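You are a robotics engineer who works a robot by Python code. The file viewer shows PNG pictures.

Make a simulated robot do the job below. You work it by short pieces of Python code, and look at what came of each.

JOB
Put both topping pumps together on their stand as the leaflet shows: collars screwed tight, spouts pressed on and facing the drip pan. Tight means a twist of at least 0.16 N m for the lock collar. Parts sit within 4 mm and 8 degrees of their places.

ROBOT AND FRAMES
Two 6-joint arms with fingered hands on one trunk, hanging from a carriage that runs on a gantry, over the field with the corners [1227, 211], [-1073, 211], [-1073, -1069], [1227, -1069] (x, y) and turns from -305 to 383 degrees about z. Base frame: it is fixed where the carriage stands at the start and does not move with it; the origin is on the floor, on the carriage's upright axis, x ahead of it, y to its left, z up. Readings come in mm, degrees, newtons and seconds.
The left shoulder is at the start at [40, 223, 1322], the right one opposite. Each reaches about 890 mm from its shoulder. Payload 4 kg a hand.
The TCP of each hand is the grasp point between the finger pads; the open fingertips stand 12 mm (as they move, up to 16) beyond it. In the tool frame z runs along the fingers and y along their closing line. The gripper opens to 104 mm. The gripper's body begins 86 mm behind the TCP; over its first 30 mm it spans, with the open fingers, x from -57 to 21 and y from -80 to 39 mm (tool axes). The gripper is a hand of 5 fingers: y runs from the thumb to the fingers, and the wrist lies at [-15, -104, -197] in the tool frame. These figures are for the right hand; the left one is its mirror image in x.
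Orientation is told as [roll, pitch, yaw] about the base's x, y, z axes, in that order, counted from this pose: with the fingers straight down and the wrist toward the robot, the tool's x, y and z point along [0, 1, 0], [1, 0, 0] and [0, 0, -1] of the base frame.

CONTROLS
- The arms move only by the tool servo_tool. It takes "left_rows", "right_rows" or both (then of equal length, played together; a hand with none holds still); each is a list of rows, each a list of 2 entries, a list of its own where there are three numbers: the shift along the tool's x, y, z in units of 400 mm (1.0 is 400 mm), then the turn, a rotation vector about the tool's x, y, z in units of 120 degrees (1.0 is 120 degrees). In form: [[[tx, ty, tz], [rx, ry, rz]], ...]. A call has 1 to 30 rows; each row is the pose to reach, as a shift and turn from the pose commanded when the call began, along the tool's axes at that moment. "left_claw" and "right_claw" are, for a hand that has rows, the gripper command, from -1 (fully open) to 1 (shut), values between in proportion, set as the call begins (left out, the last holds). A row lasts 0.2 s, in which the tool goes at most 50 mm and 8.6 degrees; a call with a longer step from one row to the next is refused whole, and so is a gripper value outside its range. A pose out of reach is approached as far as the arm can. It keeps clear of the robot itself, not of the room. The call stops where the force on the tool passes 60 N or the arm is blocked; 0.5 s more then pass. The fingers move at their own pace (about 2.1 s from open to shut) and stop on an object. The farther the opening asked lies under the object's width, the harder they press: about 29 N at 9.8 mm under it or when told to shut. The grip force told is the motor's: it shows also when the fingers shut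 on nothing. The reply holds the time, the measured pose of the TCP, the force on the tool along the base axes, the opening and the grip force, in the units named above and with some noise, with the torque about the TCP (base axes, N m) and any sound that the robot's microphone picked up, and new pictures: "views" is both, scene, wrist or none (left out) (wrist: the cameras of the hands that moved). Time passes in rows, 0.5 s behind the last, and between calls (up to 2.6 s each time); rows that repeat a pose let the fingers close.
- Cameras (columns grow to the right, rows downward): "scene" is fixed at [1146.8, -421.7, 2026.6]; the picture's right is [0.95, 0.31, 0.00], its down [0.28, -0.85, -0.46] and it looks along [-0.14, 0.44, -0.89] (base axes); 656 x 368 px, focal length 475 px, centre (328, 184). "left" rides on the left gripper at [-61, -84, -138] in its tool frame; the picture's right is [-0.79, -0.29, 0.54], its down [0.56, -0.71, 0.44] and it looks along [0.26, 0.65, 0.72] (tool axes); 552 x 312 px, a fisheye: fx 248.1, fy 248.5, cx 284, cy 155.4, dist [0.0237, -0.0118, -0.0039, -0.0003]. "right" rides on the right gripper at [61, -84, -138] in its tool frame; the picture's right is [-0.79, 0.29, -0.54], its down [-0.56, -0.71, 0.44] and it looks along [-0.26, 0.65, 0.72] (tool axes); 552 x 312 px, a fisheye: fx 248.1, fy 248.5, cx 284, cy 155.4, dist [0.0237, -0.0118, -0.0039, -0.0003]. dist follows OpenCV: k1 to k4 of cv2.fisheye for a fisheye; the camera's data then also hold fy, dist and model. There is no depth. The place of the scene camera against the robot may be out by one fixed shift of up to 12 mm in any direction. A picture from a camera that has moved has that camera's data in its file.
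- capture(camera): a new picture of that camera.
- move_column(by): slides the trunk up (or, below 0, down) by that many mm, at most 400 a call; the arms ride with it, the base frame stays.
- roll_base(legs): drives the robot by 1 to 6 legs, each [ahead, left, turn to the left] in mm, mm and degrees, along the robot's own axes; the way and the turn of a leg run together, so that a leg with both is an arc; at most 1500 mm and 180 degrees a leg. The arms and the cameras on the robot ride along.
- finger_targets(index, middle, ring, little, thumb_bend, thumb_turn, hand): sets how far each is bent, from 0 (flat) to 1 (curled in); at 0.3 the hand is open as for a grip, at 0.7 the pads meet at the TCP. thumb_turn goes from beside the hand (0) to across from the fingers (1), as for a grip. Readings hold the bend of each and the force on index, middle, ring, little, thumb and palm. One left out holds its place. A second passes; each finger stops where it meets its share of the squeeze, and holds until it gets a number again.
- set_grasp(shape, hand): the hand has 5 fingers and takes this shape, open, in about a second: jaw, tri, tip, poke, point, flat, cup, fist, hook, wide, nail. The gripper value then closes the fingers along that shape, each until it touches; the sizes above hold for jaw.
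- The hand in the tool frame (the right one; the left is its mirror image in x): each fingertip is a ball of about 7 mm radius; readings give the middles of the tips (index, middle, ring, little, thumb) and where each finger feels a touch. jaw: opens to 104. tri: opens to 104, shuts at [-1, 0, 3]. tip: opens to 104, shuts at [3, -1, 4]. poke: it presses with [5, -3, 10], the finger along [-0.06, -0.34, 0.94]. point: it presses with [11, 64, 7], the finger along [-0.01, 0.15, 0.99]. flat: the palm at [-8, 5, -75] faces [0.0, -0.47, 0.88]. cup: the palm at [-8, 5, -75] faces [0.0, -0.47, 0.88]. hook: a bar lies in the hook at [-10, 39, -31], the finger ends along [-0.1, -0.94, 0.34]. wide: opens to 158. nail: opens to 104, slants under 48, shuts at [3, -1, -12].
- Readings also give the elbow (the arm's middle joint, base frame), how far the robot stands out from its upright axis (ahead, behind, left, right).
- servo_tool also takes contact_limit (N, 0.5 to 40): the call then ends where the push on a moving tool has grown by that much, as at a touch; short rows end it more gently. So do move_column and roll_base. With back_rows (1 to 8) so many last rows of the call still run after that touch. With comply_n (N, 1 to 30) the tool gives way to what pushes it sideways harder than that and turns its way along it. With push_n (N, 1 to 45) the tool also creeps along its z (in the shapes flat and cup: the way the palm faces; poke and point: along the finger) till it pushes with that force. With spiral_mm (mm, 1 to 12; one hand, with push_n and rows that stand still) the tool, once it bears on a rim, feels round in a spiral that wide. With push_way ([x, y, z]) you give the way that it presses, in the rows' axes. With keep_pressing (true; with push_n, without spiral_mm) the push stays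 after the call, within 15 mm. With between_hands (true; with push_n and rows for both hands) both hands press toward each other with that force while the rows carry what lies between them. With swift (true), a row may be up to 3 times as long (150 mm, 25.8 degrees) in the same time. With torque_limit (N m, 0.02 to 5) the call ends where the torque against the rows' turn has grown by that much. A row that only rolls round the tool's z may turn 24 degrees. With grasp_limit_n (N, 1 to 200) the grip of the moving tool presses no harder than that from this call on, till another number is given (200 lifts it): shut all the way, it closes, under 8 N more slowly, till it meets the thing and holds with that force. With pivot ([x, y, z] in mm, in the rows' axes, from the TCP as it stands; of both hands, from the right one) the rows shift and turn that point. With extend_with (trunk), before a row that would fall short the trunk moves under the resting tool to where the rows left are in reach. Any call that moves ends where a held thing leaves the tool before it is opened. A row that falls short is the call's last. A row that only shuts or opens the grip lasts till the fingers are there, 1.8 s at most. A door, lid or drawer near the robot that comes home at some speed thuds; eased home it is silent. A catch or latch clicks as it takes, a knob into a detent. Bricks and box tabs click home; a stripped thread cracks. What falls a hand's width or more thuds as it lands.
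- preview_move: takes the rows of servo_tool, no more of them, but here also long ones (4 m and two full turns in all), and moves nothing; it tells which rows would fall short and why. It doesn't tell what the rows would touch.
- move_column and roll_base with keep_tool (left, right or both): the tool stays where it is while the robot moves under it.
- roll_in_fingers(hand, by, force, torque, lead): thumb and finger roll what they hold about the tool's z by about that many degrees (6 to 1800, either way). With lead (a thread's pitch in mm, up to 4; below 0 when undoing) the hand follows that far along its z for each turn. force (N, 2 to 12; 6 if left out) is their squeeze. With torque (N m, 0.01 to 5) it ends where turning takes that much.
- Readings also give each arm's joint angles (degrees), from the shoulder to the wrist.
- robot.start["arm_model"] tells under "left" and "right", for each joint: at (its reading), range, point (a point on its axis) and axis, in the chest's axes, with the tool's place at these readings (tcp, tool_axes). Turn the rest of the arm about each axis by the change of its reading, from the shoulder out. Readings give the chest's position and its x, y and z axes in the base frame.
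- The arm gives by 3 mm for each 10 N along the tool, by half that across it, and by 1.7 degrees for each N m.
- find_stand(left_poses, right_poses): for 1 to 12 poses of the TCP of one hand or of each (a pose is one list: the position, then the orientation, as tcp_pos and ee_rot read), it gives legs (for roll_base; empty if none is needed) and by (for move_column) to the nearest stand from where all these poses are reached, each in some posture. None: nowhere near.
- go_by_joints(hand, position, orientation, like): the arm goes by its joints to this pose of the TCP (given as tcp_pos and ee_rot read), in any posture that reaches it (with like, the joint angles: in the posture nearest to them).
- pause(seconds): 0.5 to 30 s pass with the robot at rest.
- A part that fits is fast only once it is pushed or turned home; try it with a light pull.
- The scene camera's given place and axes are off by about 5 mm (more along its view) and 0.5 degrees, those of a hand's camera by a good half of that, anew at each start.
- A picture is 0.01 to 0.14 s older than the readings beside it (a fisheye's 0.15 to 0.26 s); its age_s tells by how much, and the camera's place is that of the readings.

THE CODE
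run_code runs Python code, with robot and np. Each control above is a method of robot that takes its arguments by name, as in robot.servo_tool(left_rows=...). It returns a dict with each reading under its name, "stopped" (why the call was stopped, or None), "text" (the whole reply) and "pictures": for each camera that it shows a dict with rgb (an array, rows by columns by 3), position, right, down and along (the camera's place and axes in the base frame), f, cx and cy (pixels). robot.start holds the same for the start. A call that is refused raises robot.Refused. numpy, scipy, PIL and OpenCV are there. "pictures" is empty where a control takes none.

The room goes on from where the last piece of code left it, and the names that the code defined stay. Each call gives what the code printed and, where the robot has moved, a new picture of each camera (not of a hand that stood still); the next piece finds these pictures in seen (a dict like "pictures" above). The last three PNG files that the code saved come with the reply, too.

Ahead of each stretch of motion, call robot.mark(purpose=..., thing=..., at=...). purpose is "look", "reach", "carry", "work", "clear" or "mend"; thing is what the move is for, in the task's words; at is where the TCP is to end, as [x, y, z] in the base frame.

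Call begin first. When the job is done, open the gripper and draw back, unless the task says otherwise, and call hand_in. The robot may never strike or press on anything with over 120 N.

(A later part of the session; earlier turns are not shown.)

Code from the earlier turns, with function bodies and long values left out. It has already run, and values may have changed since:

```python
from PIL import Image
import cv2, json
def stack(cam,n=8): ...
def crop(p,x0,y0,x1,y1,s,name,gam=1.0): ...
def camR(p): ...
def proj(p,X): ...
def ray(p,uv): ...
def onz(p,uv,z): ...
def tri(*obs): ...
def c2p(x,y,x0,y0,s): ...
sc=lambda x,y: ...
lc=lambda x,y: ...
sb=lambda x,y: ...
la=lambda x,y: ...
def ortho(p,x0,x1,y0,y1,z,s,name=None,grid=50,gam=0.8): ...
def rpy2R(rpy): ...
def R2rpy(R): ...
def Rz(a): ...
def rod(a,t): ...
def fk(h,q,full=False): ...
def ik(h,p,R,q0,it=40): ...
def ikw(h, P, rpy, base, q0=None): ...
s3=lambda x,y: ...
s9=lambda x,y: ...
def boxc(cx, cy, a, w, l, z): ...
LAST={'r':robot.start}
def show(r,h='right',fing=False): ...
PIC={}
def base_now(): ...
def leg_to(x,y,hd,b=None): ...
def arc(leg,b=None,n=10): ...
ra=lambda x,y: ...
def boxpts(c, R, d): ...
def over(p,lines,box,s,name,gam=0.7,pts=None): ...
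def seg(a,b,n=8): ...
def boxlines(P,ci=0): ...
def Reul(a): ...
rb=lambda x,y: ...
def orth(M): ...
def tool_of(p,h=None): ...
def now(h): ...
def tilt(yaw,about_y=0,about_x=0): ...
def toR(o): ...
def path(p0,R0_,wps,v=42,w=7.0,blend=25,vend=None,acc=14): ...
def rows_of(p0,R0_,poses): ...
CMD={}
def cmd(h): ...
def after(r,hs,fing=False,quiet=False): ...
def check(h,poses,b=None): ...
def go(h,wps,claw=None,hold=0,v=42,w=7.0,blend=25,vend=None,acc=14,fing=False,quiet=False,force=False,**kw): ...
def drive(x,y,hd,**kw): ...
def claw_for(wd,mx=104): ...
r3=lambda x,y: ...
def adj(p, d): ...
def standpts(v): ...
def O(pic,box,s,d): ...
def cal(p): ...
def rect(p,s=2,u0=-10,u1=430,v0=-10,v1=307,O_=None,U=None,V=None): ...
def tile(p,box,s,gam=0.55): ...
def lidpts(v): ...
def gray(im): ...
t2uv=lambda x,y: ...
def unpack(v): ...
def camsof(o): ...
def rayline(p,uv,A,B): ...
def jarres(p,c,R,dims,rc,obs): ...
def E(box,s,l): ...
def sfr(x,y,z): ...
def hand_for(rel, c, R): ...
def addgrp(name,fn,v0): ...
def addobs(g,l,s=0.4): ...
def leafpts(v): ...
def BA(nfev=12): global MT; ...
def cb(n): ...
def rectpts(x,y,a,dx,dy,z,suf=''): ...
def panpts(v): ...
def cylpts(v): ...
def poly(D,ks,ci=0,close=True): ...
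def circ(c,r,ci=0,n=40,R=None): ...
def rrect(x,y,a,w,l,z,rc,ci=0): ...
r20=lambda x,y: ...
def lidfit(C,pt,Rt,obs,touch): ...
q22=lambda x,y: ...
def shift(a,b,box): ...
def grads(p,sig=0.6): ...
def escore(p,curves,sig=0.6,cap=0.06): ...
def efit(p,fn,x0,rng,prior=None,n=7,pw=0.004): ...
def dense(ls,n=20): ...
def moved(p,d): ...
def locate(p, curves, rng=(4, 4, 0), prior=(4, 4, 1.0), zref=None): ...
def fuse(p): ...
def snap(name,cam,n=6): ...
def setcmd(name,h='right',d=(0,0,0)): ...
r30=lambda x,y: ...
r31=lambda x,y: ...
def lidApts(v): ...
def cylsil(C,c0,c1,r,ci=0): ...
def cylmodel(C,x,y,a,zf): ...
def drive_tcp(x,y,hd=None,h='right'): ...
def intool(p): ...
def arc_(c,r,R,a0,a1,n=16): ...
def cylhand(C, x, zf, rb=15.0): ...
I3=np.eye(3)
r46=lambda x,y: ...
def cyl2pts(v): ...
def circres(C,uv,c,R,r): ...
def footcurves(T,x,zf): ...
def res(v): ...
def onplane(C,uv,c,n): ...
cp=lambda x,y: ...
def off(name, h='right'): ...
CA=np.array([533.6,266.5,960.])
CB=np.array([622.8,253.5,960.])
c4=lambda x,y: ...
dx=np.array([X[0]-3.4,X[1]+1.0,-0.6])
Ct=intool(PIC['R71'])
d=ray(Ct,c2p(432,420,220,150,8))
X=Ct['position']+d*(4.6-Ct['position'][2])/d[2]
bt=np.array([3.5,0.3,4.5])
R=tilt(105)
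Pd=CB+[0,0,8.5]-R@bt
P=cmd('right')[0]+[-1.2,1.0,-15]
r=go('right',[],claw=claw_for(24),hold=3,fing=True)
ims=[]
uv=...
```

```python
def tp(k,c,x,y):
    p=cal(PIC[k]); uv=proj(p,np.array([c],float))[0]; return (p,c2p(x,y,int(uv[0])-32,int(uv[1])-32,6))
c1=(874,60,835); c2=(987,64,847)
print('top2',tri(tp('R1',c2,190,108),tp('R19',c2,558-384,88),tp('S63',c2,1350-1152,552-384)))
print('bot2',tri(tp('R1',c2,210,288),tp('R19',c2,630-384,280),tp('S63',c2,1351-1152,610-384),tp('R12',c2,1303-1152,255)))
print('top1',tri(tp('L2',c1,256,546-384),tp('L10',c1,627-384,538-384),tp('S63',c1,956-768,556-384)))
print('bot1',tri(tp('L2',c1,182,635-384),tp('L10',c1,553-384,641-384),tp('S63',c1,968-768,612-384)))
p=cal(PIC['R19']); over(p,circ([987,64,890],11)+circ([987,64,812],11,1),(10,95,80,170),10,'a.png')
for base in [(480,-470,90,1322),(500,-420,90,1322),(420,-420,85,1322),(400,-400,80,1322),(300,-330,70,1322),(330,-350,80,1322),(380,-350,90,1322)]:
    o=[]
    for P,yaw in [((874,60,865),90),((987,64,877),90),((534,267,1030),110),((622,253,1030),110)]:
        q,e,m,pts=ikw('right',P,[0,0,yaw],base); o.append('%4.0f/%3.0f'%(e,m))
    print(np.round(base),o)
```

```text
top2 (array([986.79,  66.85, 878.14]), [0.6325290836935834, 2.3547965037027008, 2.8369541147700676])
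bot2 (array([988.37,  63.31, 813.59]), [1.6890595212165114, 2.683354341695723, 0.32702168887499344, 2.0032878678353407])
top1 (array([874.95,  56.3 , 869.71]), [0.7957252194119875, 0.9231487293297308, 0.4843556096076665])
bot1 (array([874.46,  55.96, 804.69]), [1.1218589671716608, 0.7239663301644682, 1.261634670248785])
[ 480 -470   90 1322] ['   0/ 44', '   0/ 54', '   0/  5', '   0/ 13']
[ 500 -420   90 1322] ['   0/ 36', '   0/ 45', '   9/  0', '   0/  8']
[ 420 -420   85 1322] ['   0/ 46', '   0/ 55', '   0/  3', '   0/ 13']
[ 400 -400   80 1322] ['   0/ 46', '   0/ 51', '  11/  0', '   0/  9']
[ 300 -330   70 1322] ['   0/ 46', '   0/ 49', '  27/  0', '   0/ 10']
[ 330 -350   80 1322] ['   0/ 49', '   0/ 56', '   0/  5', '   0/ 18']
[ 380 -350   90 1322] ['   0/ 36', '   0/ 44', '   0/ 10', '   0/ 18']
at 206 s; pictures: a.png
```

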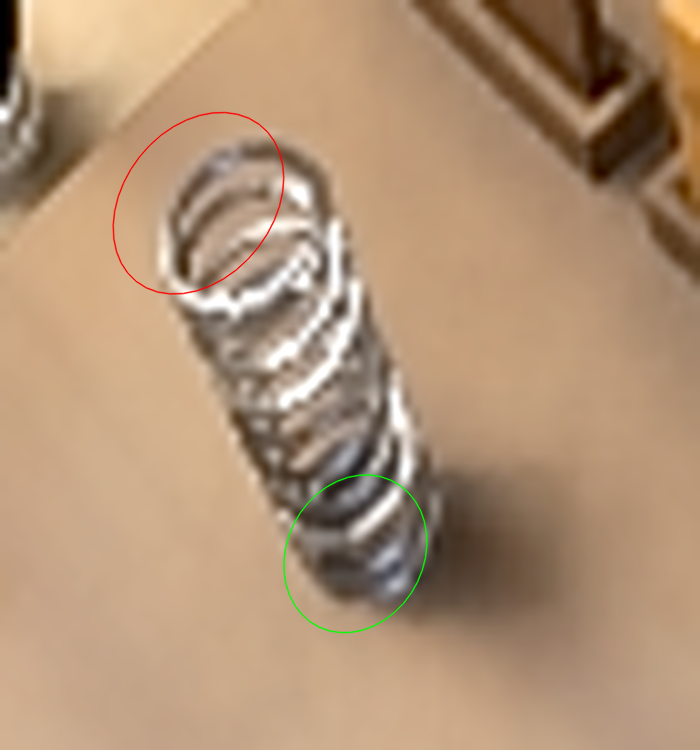

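```python
P=cmd('right')[0]
robot.mark(purpose='reach',thing='spring',at=[875,56,863])
r=go('right',[(P+[3,-2,32],None),((715,130,1005),[0,0,100])],quiet=True)
r=robot.set_grasp(shape='tri',hand='right')
r=drive(378,-358,90)
r=go('right',[((876,55,915),[0,0,100])],claw=claw_for(44),hold=3,fing=True)
snap('R74','right',6); crop(PIC['R74'],180,150,320,290,7,'a.png',0.8)
```

```text
Traceback (most recent call last):
  File "code120", line 3, in <module>
    r=go('right',[(P+[3,-2,32],None),((715,130,1005),[0,0,100])],quiet=True)
  File "code15", line 60, in go
    if ee>2 and not force: raise Exception('out of reach: err %.1f margin %.1f q %s'%(ee,mm,q))
                           ^^^^^^^^^^^^^^^^^^^^^^^^^^^^^^^^^^^^^^^^^^^^^^^^^^^^^^^^^^^^^^^^^^^^
Exception: out of reach: err 136.1 margin 21.6 q [-37.48 102.67 122.36  57.37 -20.31  42.7 ]
at 206 s; pictures: none, as the robot has not moved
```

```python
def chk(start,wps,base,h='right',**kw):
    P0,R0=np.array(start[0],float),toR(start[1]); poses=path(P0,R0,wps,**kw)
    q=ikw(h,P0,R0,base)[0]; Q=[q]; ee=0; mm=999
    for P,R in poses:
        q,e,m,_=ikw(h,P,R,base,q); Q.append(q); ee=max(ee,e); mm=min(mm,m)
    Q=np.array(Q); print('base',np.round(base[:3]),'err %.1f margin %.0f'%(ee,mm),'q2 %.0f..%.0f'%(Q[:,1].min(),Q[:,1].max()),'step %.0f'%np.abs(np.diff(Q,axis=0)).max(),'rows',len(poses))
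b=base_now()
chk(cmd('right'),[(P+[3,-2,32],None),((690,225,1005),[0,0,100])],b)
for B in [(378,-358,90,1322),(400,-400,90,1322),(380,-400,85,1322),(420,-420,90,1322)]:
    chk(((875,56,865),100),[((875,56,910),None),((760,150,1000),108),((650,240,1050),115),((622,253,1030),115)],B)
    chk(((988,64,877),100),[((988,64,920),None),((760,170,1005),108),((600,250,1050),120),((534,267,1030),120)],B)
```

```text
base [ 262. -320.   91.] err 0.0 margin 28 q2 24..39 step 5 rows 6
base [ 378 -358   90] err 0.0 margin 15 q2 3..70 step 14 rows 13
base [ 378 -358   90] err 0.0 margin 13 q2 -10..79 step 10 rows 17
base [ 400 -400   90] err 0.0 margin 19 q2 -1..52 step 9 rows 13
base [ 400 -400   90] err 0.0 margin 12 q2 -11..61 step 7 rows 17
base [ 380 -400   85] err 0.0 margin 19 q2 -4..41 step 7 rows 13
base [ 380 -400   85] err 0.0 margin 9 q2 -14..49 step 6 rows 17
base [ 420 -420   90] err 0.0 margin 20 q2 -3..44 step 8 rows 13
base [ 420 -420   90] err 0.0 margin 10 q2 -13..55 step 7 rows 17
at 206 s; pictures: none, as the robot has not moved
```

```python
P=cmd('right')[0]
robot.mark(purpose='reach',thing='spring',at=[875,56,863])
r=go('right',[(P+[3,-2,30],None),((690,215,1003),[0,0,100])],quiet=True)
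r=robot.set_grasp(shape='tri',hand='right'); LAST['r']=r
r=drive(395,-405,89)
r=go('right',[((876,55,915),[0,0,100])],claw=claw_for(44),hold=3,fing=True)
snap('R74','right',6); crop(PIC['R74'],180,150,320,290,7,'a.png',0.8)
```

```text
t=210.3 stop=None base=[392.5, -406.5, 89.2] chest z=1322
 right p=[842.8, 113.8, 1003.4] rot=[-0.1, 0.2, 98.2] F=[1.0, -1.1, 0.4] T=[-0.02, -0.04, -0.02] w=101.8 g=0.1 q=[13.9, 41.3, 0.0, 107.8, 43.5, -80.1, 3.4]
t=212.2 stop=None base=[393.0, -406.8, 89.2] chest z=1322
 right p=[877.5, 53.4, 913.9] rot=[0.0, 0.0, 99.9] F=[-0.3, 0.0, 0.4] T=[-0.01, 0.01, 0.0] w=43.1 g=0.0 q=[-6.0, 51.3, 0.0, 106.5, 49.5, -57.4, 2.5]
  tips=[[8.0, 28.9, 4.2], [-9.8, 29.1, 3.5], [-26.0, -7.5, -55.4], [-41.7, -10.4, -60.9], [-0.3, -30.0, 3.4]] ff=[0.0, 0.1, 0.0, 0.0, 0.1, 0.0] bend=[0.53, 0.53, 0.95, 0.96, 0.54, 1.0]
  >> left_mean force: [-0.06, 0.14, -0.1] | right_mean force: [0.07, 0.06, 0.06] | right joints allow a turn about the tool's z of: [120.0, -90.0]
  now right [877.62  52.91 913.71] [-0.1   0.07 99.84] cmd [876.  55. 915.]
at 212 s; pictures: scene, right, left, a.png
```

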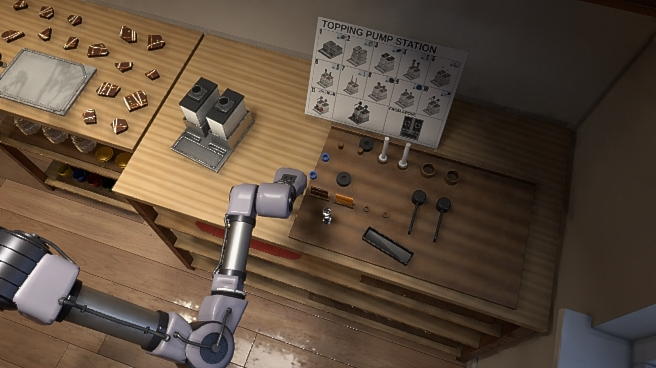

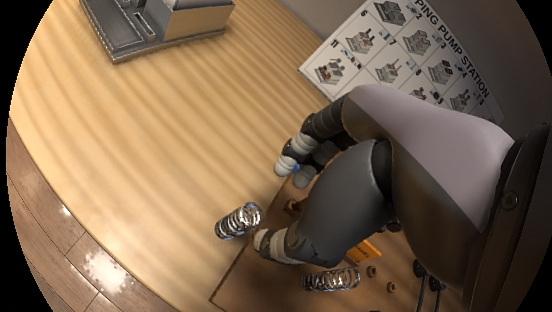

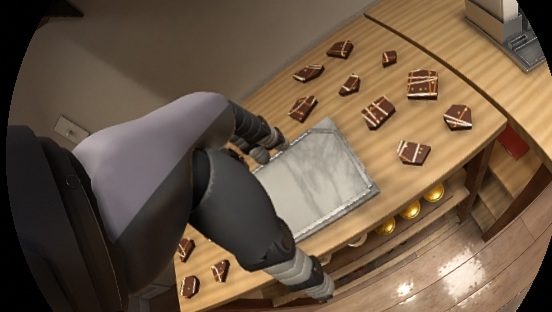

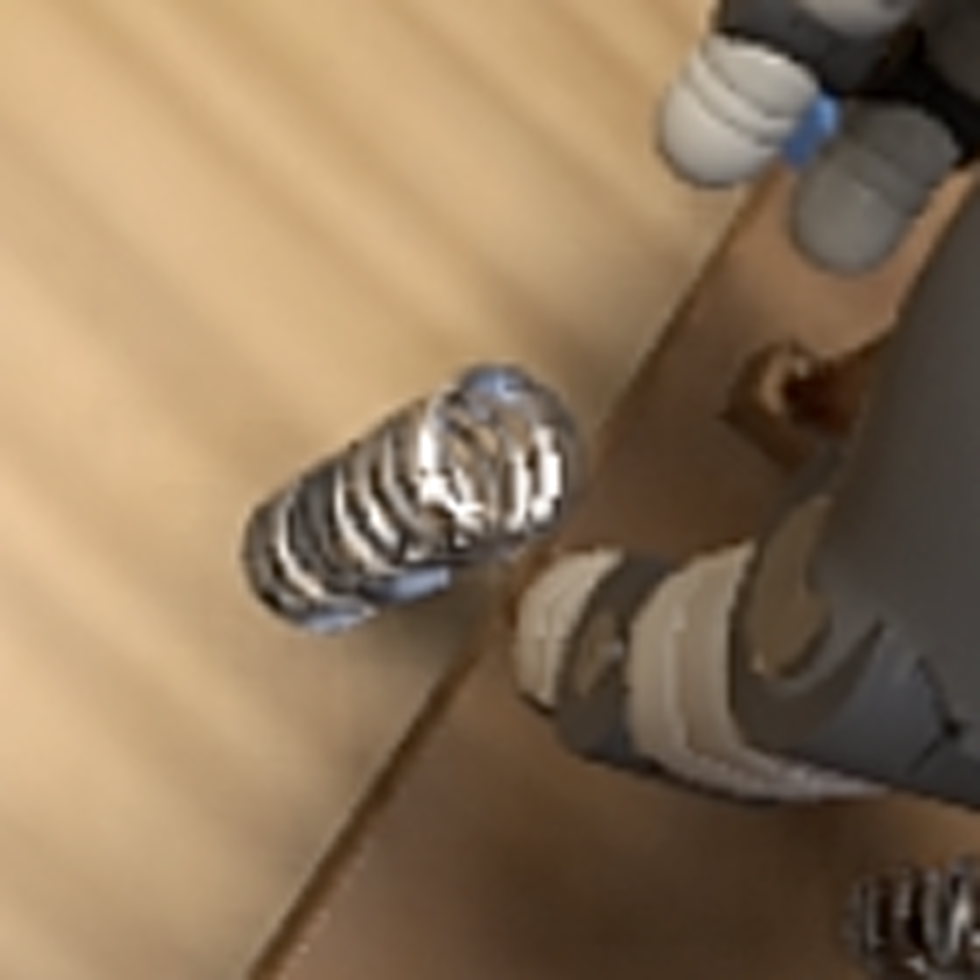

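```python
from scipy.optimize import least_squares
def cylfit(p,org,s,foot=(),side=(),top=(),x0=None,z0=800,fix=()):
    U=lambda q:c2p(q[0],q[1],org[0],org[1],s); x0=np.array(x0,float)
    def res(x):
        c0=np.array([x[0],x[1],z0]); c1=c0+[0,0,x[3]]
        return [circres(p,U(q),c0,I3,x[2]) for q in foot]+[abs(rayline(p,U(q),c0,c1))-x[2] for q in side]+[circres(p,U(q),c1,I3,x[2]) for q in top]+[10*(x[i]-x0[i]) for i in fix]+list(0.01*(x-x0))
    s_=least_squares(res,x0); print('fit',s_.x,'res',np.round(s_.fun[:-4],1)); return s_.x
p=cal(PIC['R74'])
xs=cylfit(p,(180,150),7,[(240,555),(250,520),(262,603),(300,628),(330,633)],[(330,458),(420,400),(400,602),(480,567)],[(490,366),(540,385),(575,430),(583,470),(565,520)],[875,56,11,69])
over(p,circ([xs[0],xs[1],800],xs[2],1)+circ([xs[0],xs[1],800+xs[3]],xs[2]),(205,190,275,250),14,'a.png',0.8)
print(off('R74'))
```

```text
fit [876.08  56.42  11.29  66.19] res [ 0.3  0.  -0.3 -0.2  0.4 -0.  -0.2  0.  -0.   0.1 -0.  -0.   0.  -0.1]
[-1.56  1.85  1.19]
at 212 s; pictures: a.png
```

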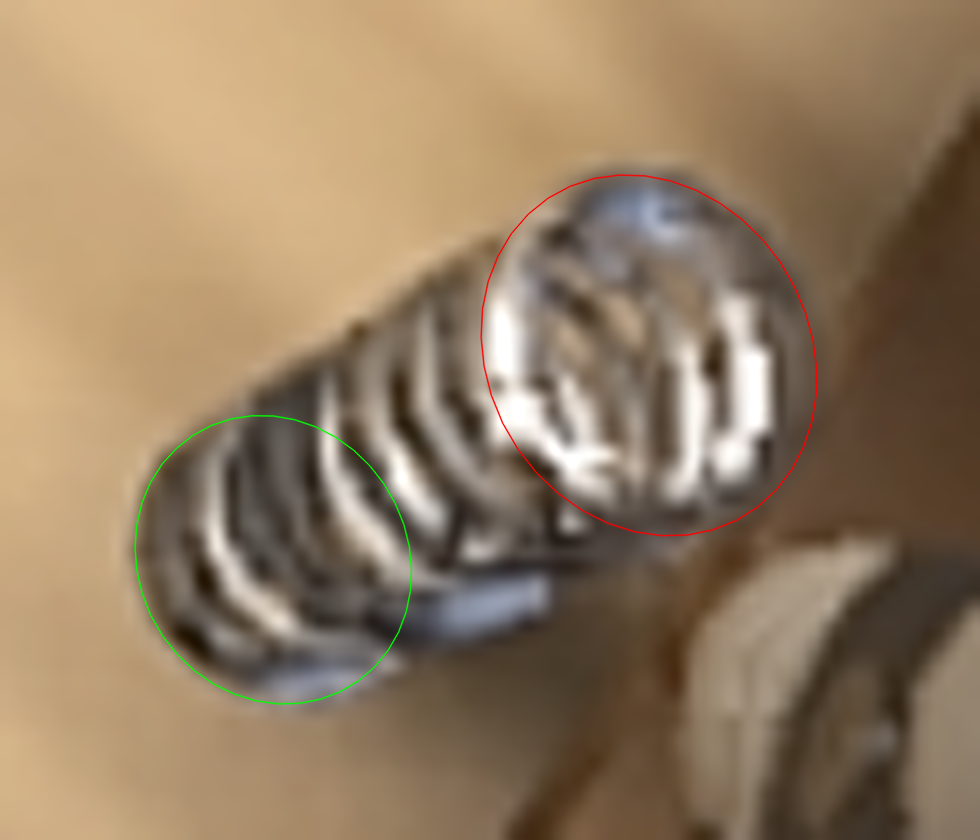

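```python
R=tilt(100); o=off('R74'); Pg=np.array([xs[0],xs[1],849])+o-R@np.array([-1.2,0.7,3.7])
robot.mark(purpose='reach',thing='spring',at=list(Pg))
r=go('right',[(Pg+[0,0,38],R),(Pg,R)],v=25,vend=6,quiet=True)
r=go('right',[],claw=1,hold=5,grasp_limit_n=7,fing=True)
snap('R75','right',4); crop(PIC['R75'],210,150,330,270,8,'a.png',0.7)
```

```text
t=216.0 stop=None base=[393.0, -406.8, 89.2] chest z=1322
 right p=[875.1, 58.3, 853.1] rot=[0.0, 0.0, 99.9] F=[0.1, 0.3, 0.1] T=[0.01, 0.0, 0.02] w=14.4 g=7.5 q=[-3.3, 41.4, 0.0, 97.9, 45.2, -55.9, -6.7]
  tips=[[6.6, 16.2, 4.0], [-10.5, 14.5, 4.5], [-27.5, -5.7, -64.2], [-42.1, -9.7, -67.8], [-0.3, -15.5, 3.5]] ff=[3.6, 3.0, 0.0, 0.1, 6.6, 0.0] bend=[0.63, 0.65, 1.0, 1.0, 0.65, 1.0]
  >> left_mean force: [-0.04, 0.06, -0.13] | right_mean force: [-0.09, 0.0, 0.02] | right_touch: [[6.3, 10.8, 3.8], [-7.5, 10.1, 3.9], -, -, [1.8, -9.5, 3.1]] | right joints allow a turn about the tool's z of: [150.0, -140.0]
  now right [874.62  57.08 852.39] [-0.12  0.02 99.92] cmd [873.45  57.37 853.89]
at 216 s; pictures: scene, right, a.png
```

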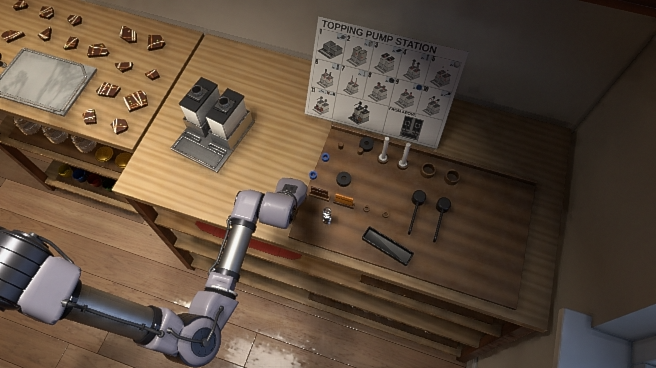

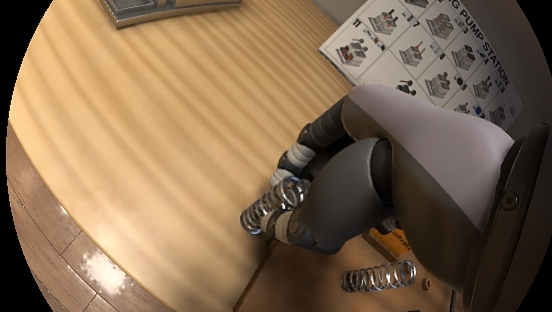

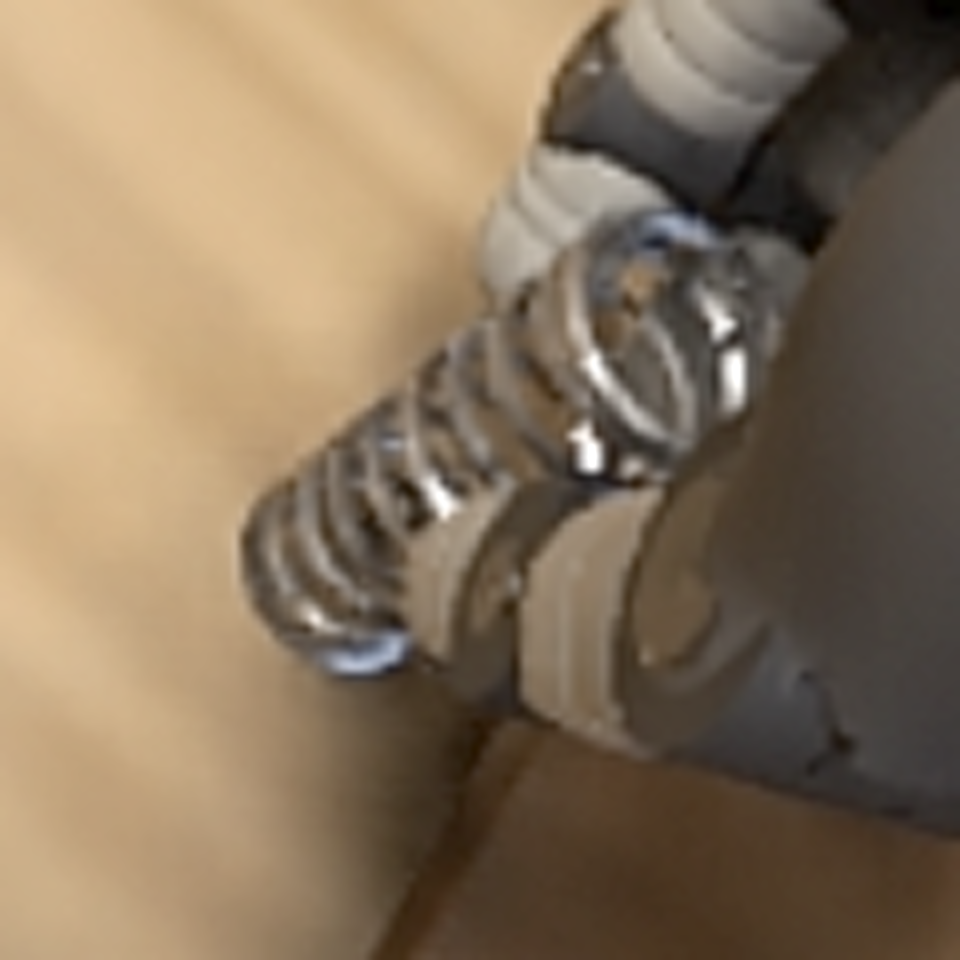

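```python
P=cmd('right')[0]; R=tilt(115); ft=np.array([-1,0.7,52.7]); Ph=CB+[0,0,15]-R@ft
robot.mark(purpose='carry',thing='spring',at=list(Ph-[0,0,45]))
r=go('right',[(P+[0,0,45],None),((770,150,990),108),(Ph+[35,-25,22],R),(Ph,R)],hold=2,fing=True,vend=6)
snap('R76','right',6); crop(PIC['R76'],205,165,315,265,9,'a.png',0.7)
```

```text
t=219.1 stop=None base=[393.0, -406.8, 89.2] chest z=1322
 right p=[622.7, 253.8, 1026.3] rot=[0.0, 0.1, 114.8] F=[-0.3, 0.1, 0.3] T=[0.01, 0.02, -0.02] w=14.4 g=7.5 q=[42.4, -1.2, 0.0, 81.9, 13.9, -90.2, -20.9]
  tips=[[6.6, 16.2, 4.0], [-10.5, 14.5, 4.5], [-27.2, -4.7, -66.3], [-43.1, -7.5, -70.3], [-0.3, -15.5, 3.5]] ff=[4.2, 2.7, 0.0, 0.1, 6.3, 0.0] bend=[0.63, 0.65, 1.0, 1.0, 0.64, 1.0]
  >> left_mean force: [-0.52, 0.39, -0.13] | right_mean force: [0.01, 0.25, -0.17] | right_touch: [[5.8, 10.7, 3.6], [-7.8, 10.5, 4.0], -, -, [1.5, -10.2, 2.6]] | right joints allow a turn about the tool's z of: [130.0, -70.0]
  now right [ 622.06  252.14 1027.1 ] [  0.1    0.06 114.97] cmd [ 622.19  252.44 1027.7 ]
at 219 s; pictures: scene, right, a.png
```

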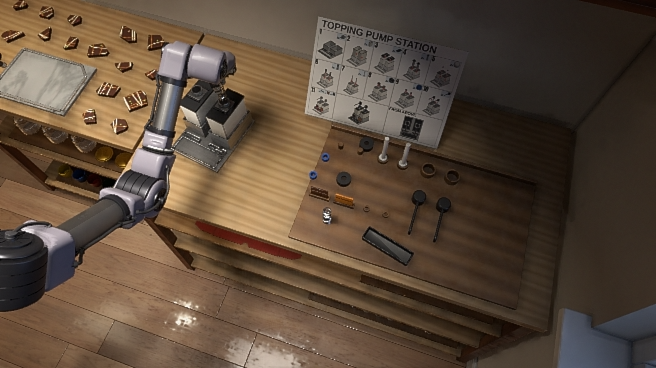

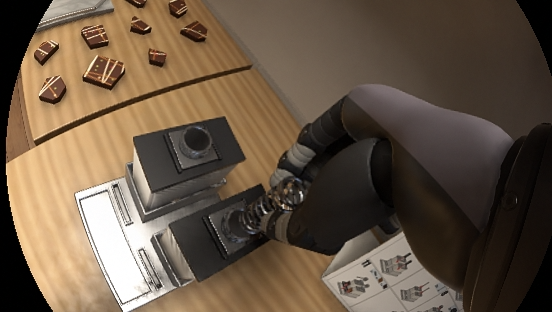

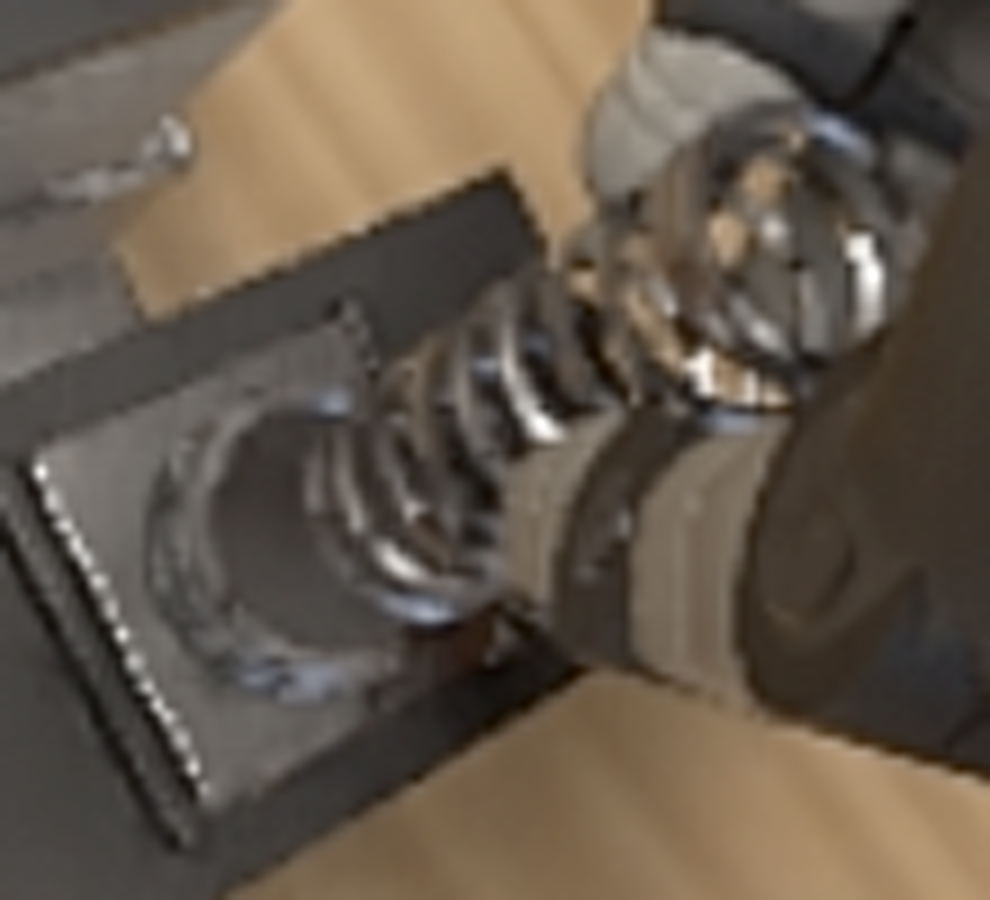

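```python
def ringfit(p,pts,org,s,z,r,c0,freer=False):
    U=[c2p(q[0],q[1],org[0],org[1],s) for q in pts]
    f=lambda x:[circres(p,u,np.array([x[0],x[1],z]),I3,x[2]) for u in U]+[(0.05 if freer else 10)*(x[2]-r)]
    s_=least_squares(f,[c0[0],c0[1],r]); print('ring',s_.x,np.round(s_.fun[:-1],1)); return np.array([s_.x[0],s_.x[1],z])
def borefit(q,c0,z=959.5,a0=110,a1=320):
    def fn(x): return [arc_(np.array([x[0],x[1],z]),12.6,I3,a0,a1,30)]
    x,s=efit(q,fn,c0[:2],[3,3],None); return np.array([x[0],x[1],z]),s
Ct=intool(PIC['R75']); ringfit(Ct,[(240,560),(250,520),(255,605),(300,652),(360,678),(400,665)],(210,150),8,52,11.3,[0,0])
Ct=intool(PIC['R76']); ft=ringfit(Ct,[(305,480),(315,440),(312,525),(340,570),(380,607),(420,625),(465,615)],(205,165),9,52,11.3,[0,0])
q=cal(PIC['R76']); P,R=tool_of(PIC['R76']); bo,s=borefit(q,CB,959.5,130,330); print(bo,s,P+R@ft)
over(q,circ(bo,12.6)+circ(bo,15.3,1)+circ(P+R@ft,11.3,2),(215,195,275,250),16,'a.png',0.6)
for k,c in [('R63',CA),('R63',CB),('R67',CA),('R68',CA),('R72',CA),('R72',CB),('R73',CA),('R73',CB),('R76',CA),('L69',CA),('L69',CB)]:
    qq=cal(PIC[k]); b1,s=borefit(qq,c,959.5,110,320); v=(b1-qq['position']); print(k,b1[:2],'%.2f'%s,'per mm z',v[:2]/v[2])
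```

```text
ring [-3.63  0.97 11.31] [ 0.6  0.3 -0.1 -0.8  0.4  0.6]
ring [-2.26  0.68 11.31] [ 0.3  0.4 -0.  -0.5 -0.2  0.5  0.3]
[621.96 252.78 959.5 ] 0.49849089704609073 [624.14 254.45 974.7 ]
R63 [533.21 267.14] 0.60 per mm z [ 0.46 -0.65]
R63 [622.7  254.26] 0.63 per mm z [-0.02 -0.58]
R67 [533.65 265.78] 0.51 per mm z [-0.08 -0.63]
R68 [532.88 266.03] 0.48 per mm z [-0.08 -0.68]
R72 [533.11 266.11] 0.58 per mm z [ 0.36 -0.68]
R72 [622.46 253.45] 0.46 per mm z [-0.19 -0.6 ]
R73 [532.73 266.73] 0.56 per mm z [ 0.39 -0.74]
R73 [622.35 254.02] 0.49 per mm z [-0.21 -0.66]
R76 [532.77 265.77] 0.59 per mm z [ 0.35 -0.57]
L69 [535.08 266.95] 0.56 per mm z [ 0.07 -0.71]
L69 [623.94 254.58] 0.61 per mm z [-0.32 -0.65]
at 219 s; pictures: a.png
```

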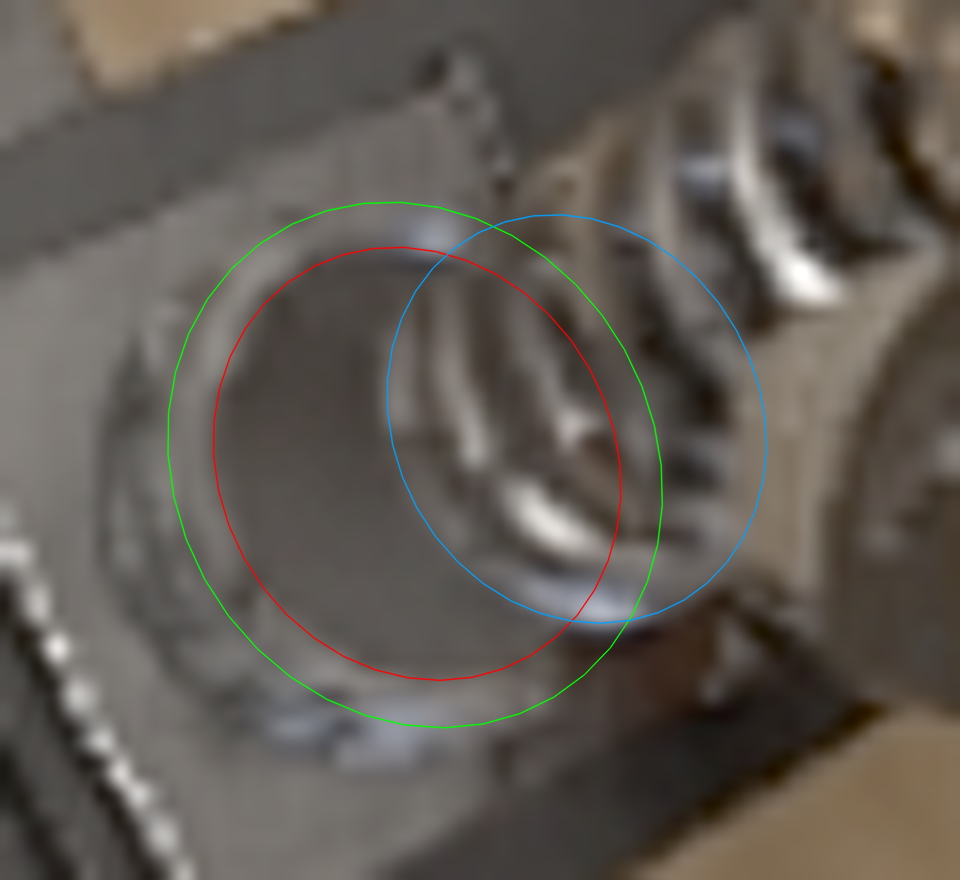

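```python
CA=np.array([533.1,266.0,960.]); CB=np.array([622.4,253.4,960.])
P=cmd('right')[0]+[-2.2,-1.9,0]
robot.mark(purpose='carry',thing='spring',at=list(P-[0,0,48]))
r=go('right',[(P-[0,0,6],None),(P-[0,0,22],None)],v=4,acc=4,blend=1,vend=4,contact_limit=2,quiet=True); print(r['stopped'])
if not r['stopped']:
    r=go('right',[(P-[0,0,50],None)],v=5,acc=5,contact_limit=2,quiet=True)
show(r,fing=True)
snap('R77','right',4); crop(PIC['R77'],205,165,315,265,9,'a.png',0.7)
```

```text
stopped in row 6 (right hand): the force on the tool changed by as much as was asked; the commanded pose now lies on the row's line, as far along as the tool got
t=220.9 stop=stopped in row 6 (right hand): the force on the tool changed by as much as was asked; the commanded pose now lies on the row's line, as far along as the tool got base=[393.0, -406.8, 89.2] chest z=1322
 right p=[621.5, 250.1, 1012.4] rot=[0.0, 0.1, 114.8] F=[-1.0, -0.3, -0.2] T=[-0.02, 0.01, -0.04] w=14.6 g=6.5 q=[40.9, -1.5, 0.0, 81.7, 13.7, -88.5, -21.3]
  tips=[[6.6, 16.2, 4.0], [-10.5, 14.5, 4.5], [-27.2, -4.7, -66.3], [-43.1, -7.5, -70.3], [-0.3, -15.5, 3.5]] ff=[4.5, 2.9, 0.1, 0.0, 6.8, 0.1] bend=[0.63, 0.65, 1.0, 1.0, 0.64, 1.0]
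  >> right_touch: [[5.4, 10.9, 4.1], [-7.1, 10.4, 4.3], -, -, [0.6, -10.3, 3.0]] | right joints allow a turn about the tool's z of: [130.0, -70.0] | stopped in row 6 (right hand): the force on the tool changed by as much as was asked; the commanded pose now lies on the row's line, as far along as the tool got
at 221 s; pictures: scene, right, a.png
```

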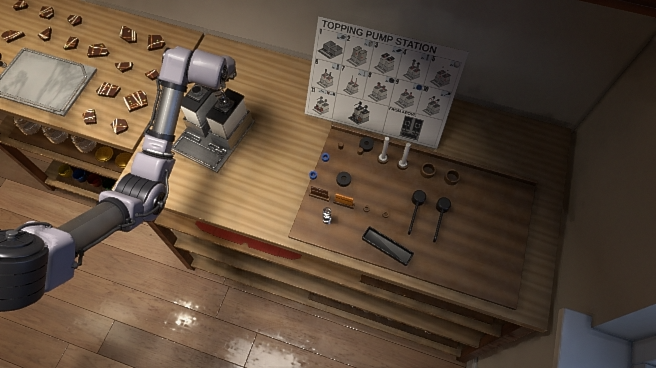

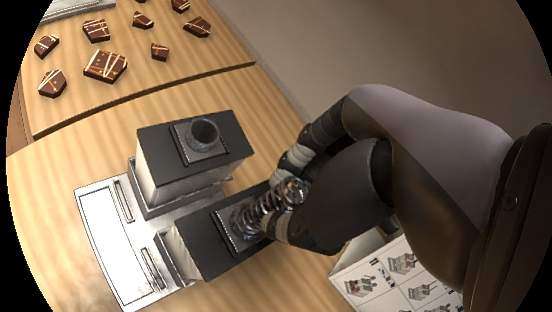

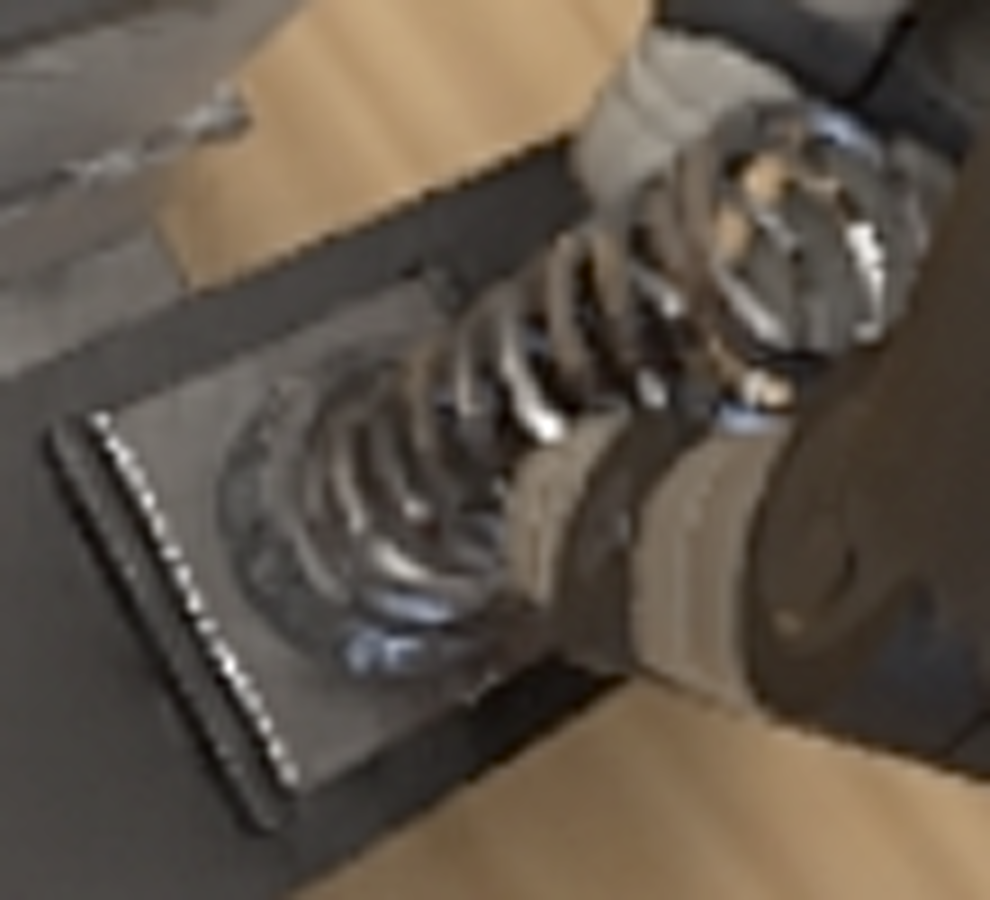

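```python
def neckmodel(x,yaw,zt=960):
    c=np.array([x[0],x[1],zt]); Rn=Rz(yaw); k=lambda u,v:c+Rn@[u*20.3,v*20.3,-14]
    return [arc_(c-[0,0,14],15.3,I3,190,330,24),seg(k(-1,-1),k(-1,0.6),12),seg(k(-1,-1),k(1,-1),14),seg(k(1,-1),k(1,-0.2),8)]
for k in ['R76','R77']:
    q=cal(PIC[k]); x,s=efit(q,lambda x:neckmodel(x,x[2]),[622,253,-10],[2,2,0],None); P,R=tool_of(PIC[k]); print(k,x,s,P+R@ft)
    ba,s=borefit(q,CA,960); print('A',ba,s)
c=np.array([x[0],x[1],960])
over(q,circ(c,12.6)+circ(c,15.3,1)+circ(P+R@ft,11.3,2),(222,195,272,245),18,'a.png',0.5)
ortho(q,600,645,230,275,960,20,'b.png',5,0.5)
```

```text
R76 [622.08 252.65 -10.69] 0.4892844860750579 [624.14 254.45 974.7 ]
A [532.97 265.5  960.  ] 0.5941654533240283
R77 [621.91 253.17 -10.3 ] 0.5266259596451826 [622.73 252.28 959.89]
A [532.86 265.82 960.  ] 0.5776499680196384
at 221 s; pictures: a.png, b.png
```

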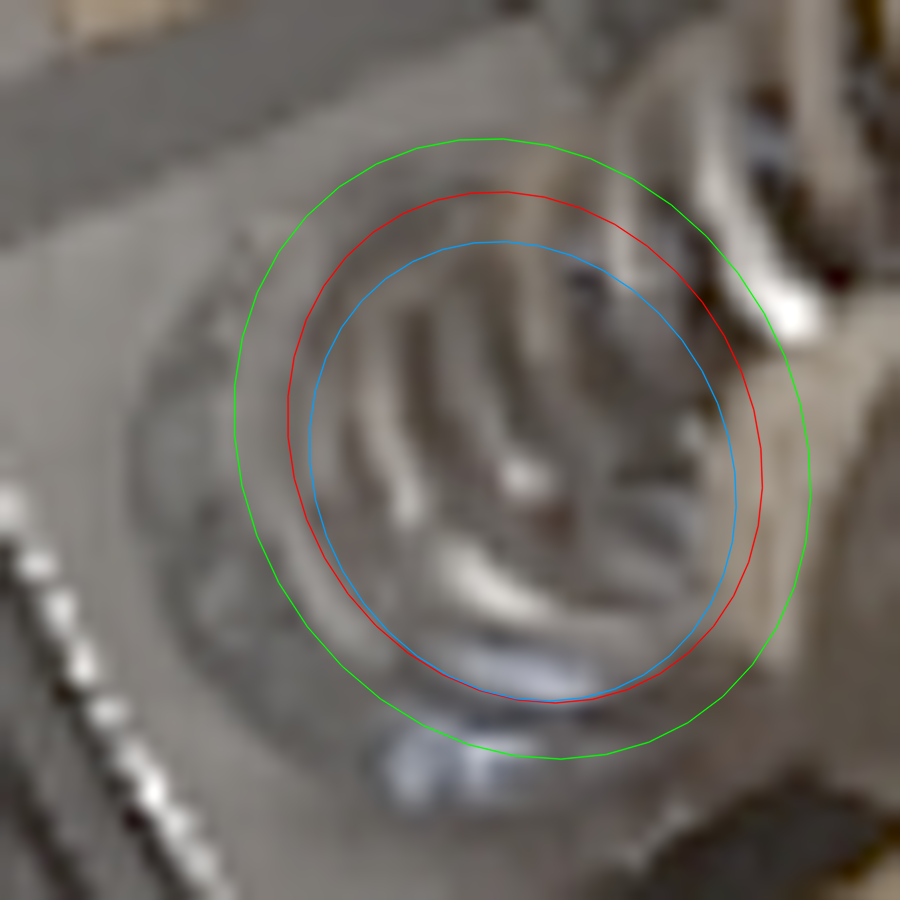

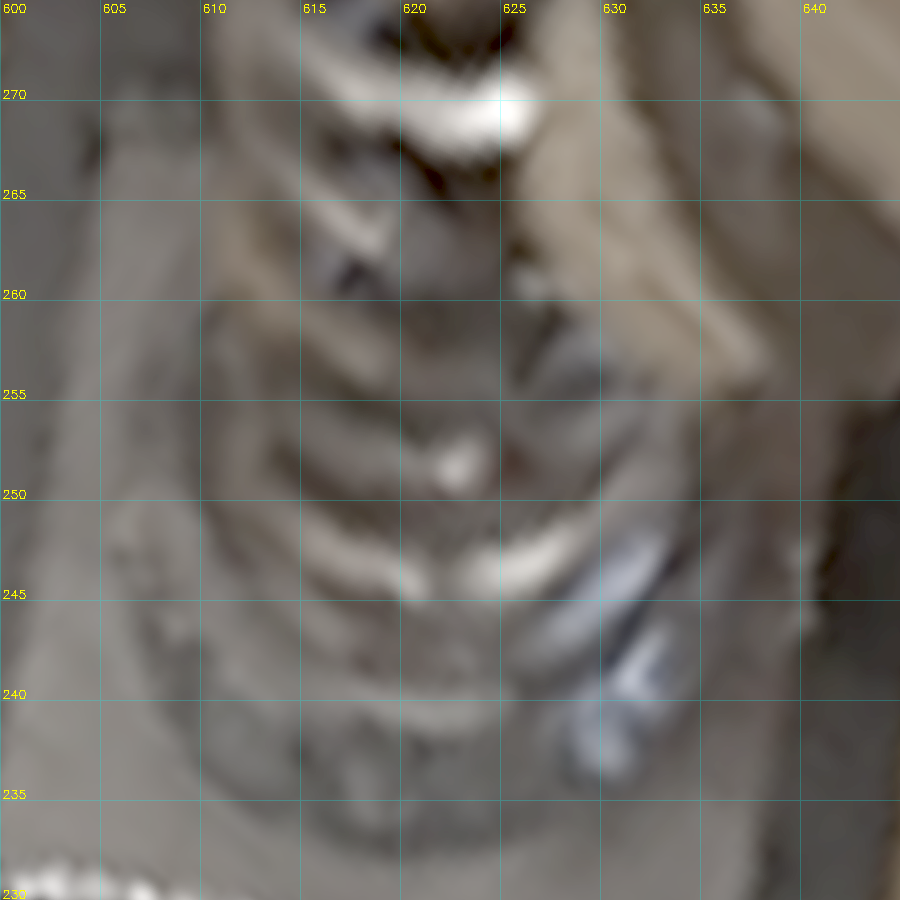

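```python
P,R=tool_of(PIC['R77']); CMD['right']=(P.copy(),R.copy()); d=np.array([-0.9,1.2,0])
robot.mark(purpose='carry',thing='spring',at=list(P+d-[0,0,34]))
r=go('right',[(P+d*0.5+[0,0,1.5],None),(P+d+[0,0,1],None),(P+d-[0,0,7],None)],v=2,acc=2,blend=0.3,vend=2,contact_limit=2,quiet=True); print(r['stopped'])
if not r['stopped']:
    r=go('right',[(P+d-[0,0,35],None)],v=5,acc=5,contact_limit=2,quiet=True)
show(r,fing=True)
snap('R78','right',4); crop(PIC['R78'],205,165,315,265,9,'a.png',0.7)
```

```text
None
t=224.2 stop=None base=[393.0, -406.8, 89.2] chest z=1322
 right p=[619.5, 253.2, 975.6] rot=[0.1, 0.1, 114.8] F=[0.7, -0.9, 0.3] T=[0.0, -0.05, 0.01] w=14.6 g=6.9 q=[38.7, -1.6, 0.0, 78.6, 13.7, -83.4, -22.5]
  tips=[[6.6, 16.2, 4.0], [-10.5, 14.5, 4.5], [-27.2, -4.7, -66.3], [-43.1, -7.5, -70.3], [-0.3, -15.5, 3.5]] ff=[4.3, 2.9, 0.1, 0.1, 6.9, 0.1] bend=[0.63, 0.65, 1.0, 1.0, 0.64, 1.0]
  >> right_touch: [[5.9, 10.8, 4.0], [-6.7, 10.2, 3.8], -, -, [0.7, -9.9, 3.0]] | right joints allow a turn about the tool's z of: [120.0, -60.0]
at 224 s; pictures: scene, right, a.png
```

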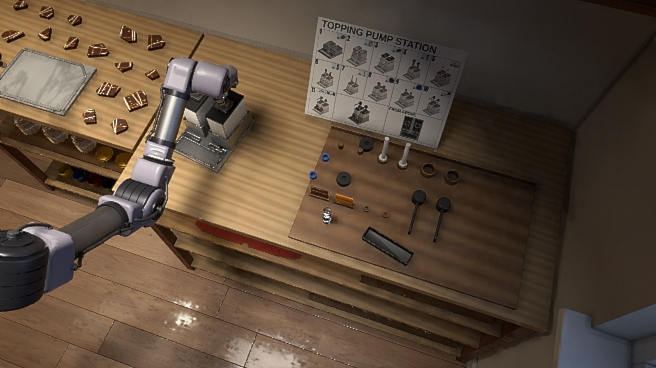

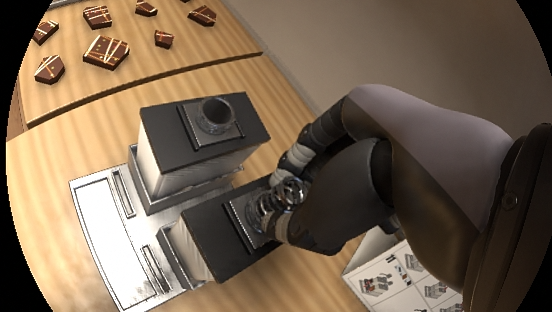

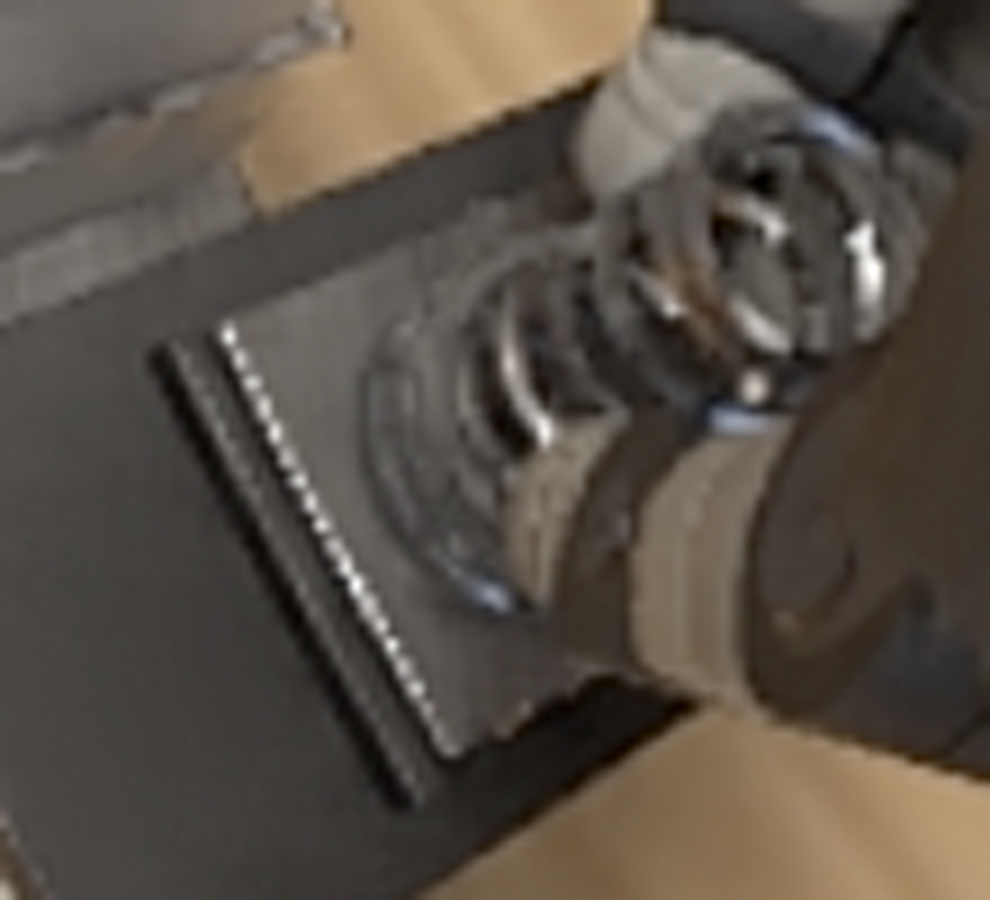

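```python
P=cmd('right')[0]
robot.mark(purpose='clear',thing='spring',at=list(P+[0,0,30]))
r=go('right',[],claw=claw_for(44),hold=3,fing=True)
snap('R79','right',3); crop(PIC['R79'],205,165,315,265,7,'a.png',0.6)
```

```text
t=226.2 stop=None base=[393.0, -406.8, 89.2] chest z=1322
 right p=[619.4, 253.3, 975.9] rot=[0.0, 0.1, 114.8] F=[0.2, -0.2, -0.9] T=[0.0, 0.02, 0.01] w=41.7 g=0.1 q=[38.7, -1.6, 0.0, 78.6, 13.6, -83.4, -22.5]
  tips=[[7.7, 29.2, 3.6], [-10.2, 29.1, 4.0], [-26.4, -7.4, -56.1], [-41.9, -9.2, -61.3], [-0.9, -29.3, 3.2]] ff=[0.1, 0.0, 0.1, 0.0, 0.1, 0.0] bend=[0.53, 0.53, 0.95, 0.96, 0.54, 1.0]
  >> left_mean force: [-0.12, -0.04, 0.0] | right_mean force: [0.1, 0.02, -0.07] | right joints allow a turn about the tool's z of: [120.0, -60.0]
  now right [619.21 252.36 975.11] [  0.08   0.01 114.89] cmd [620.11 252.02 976.89]
at 226 s; pictures: scene, right, a.png
```

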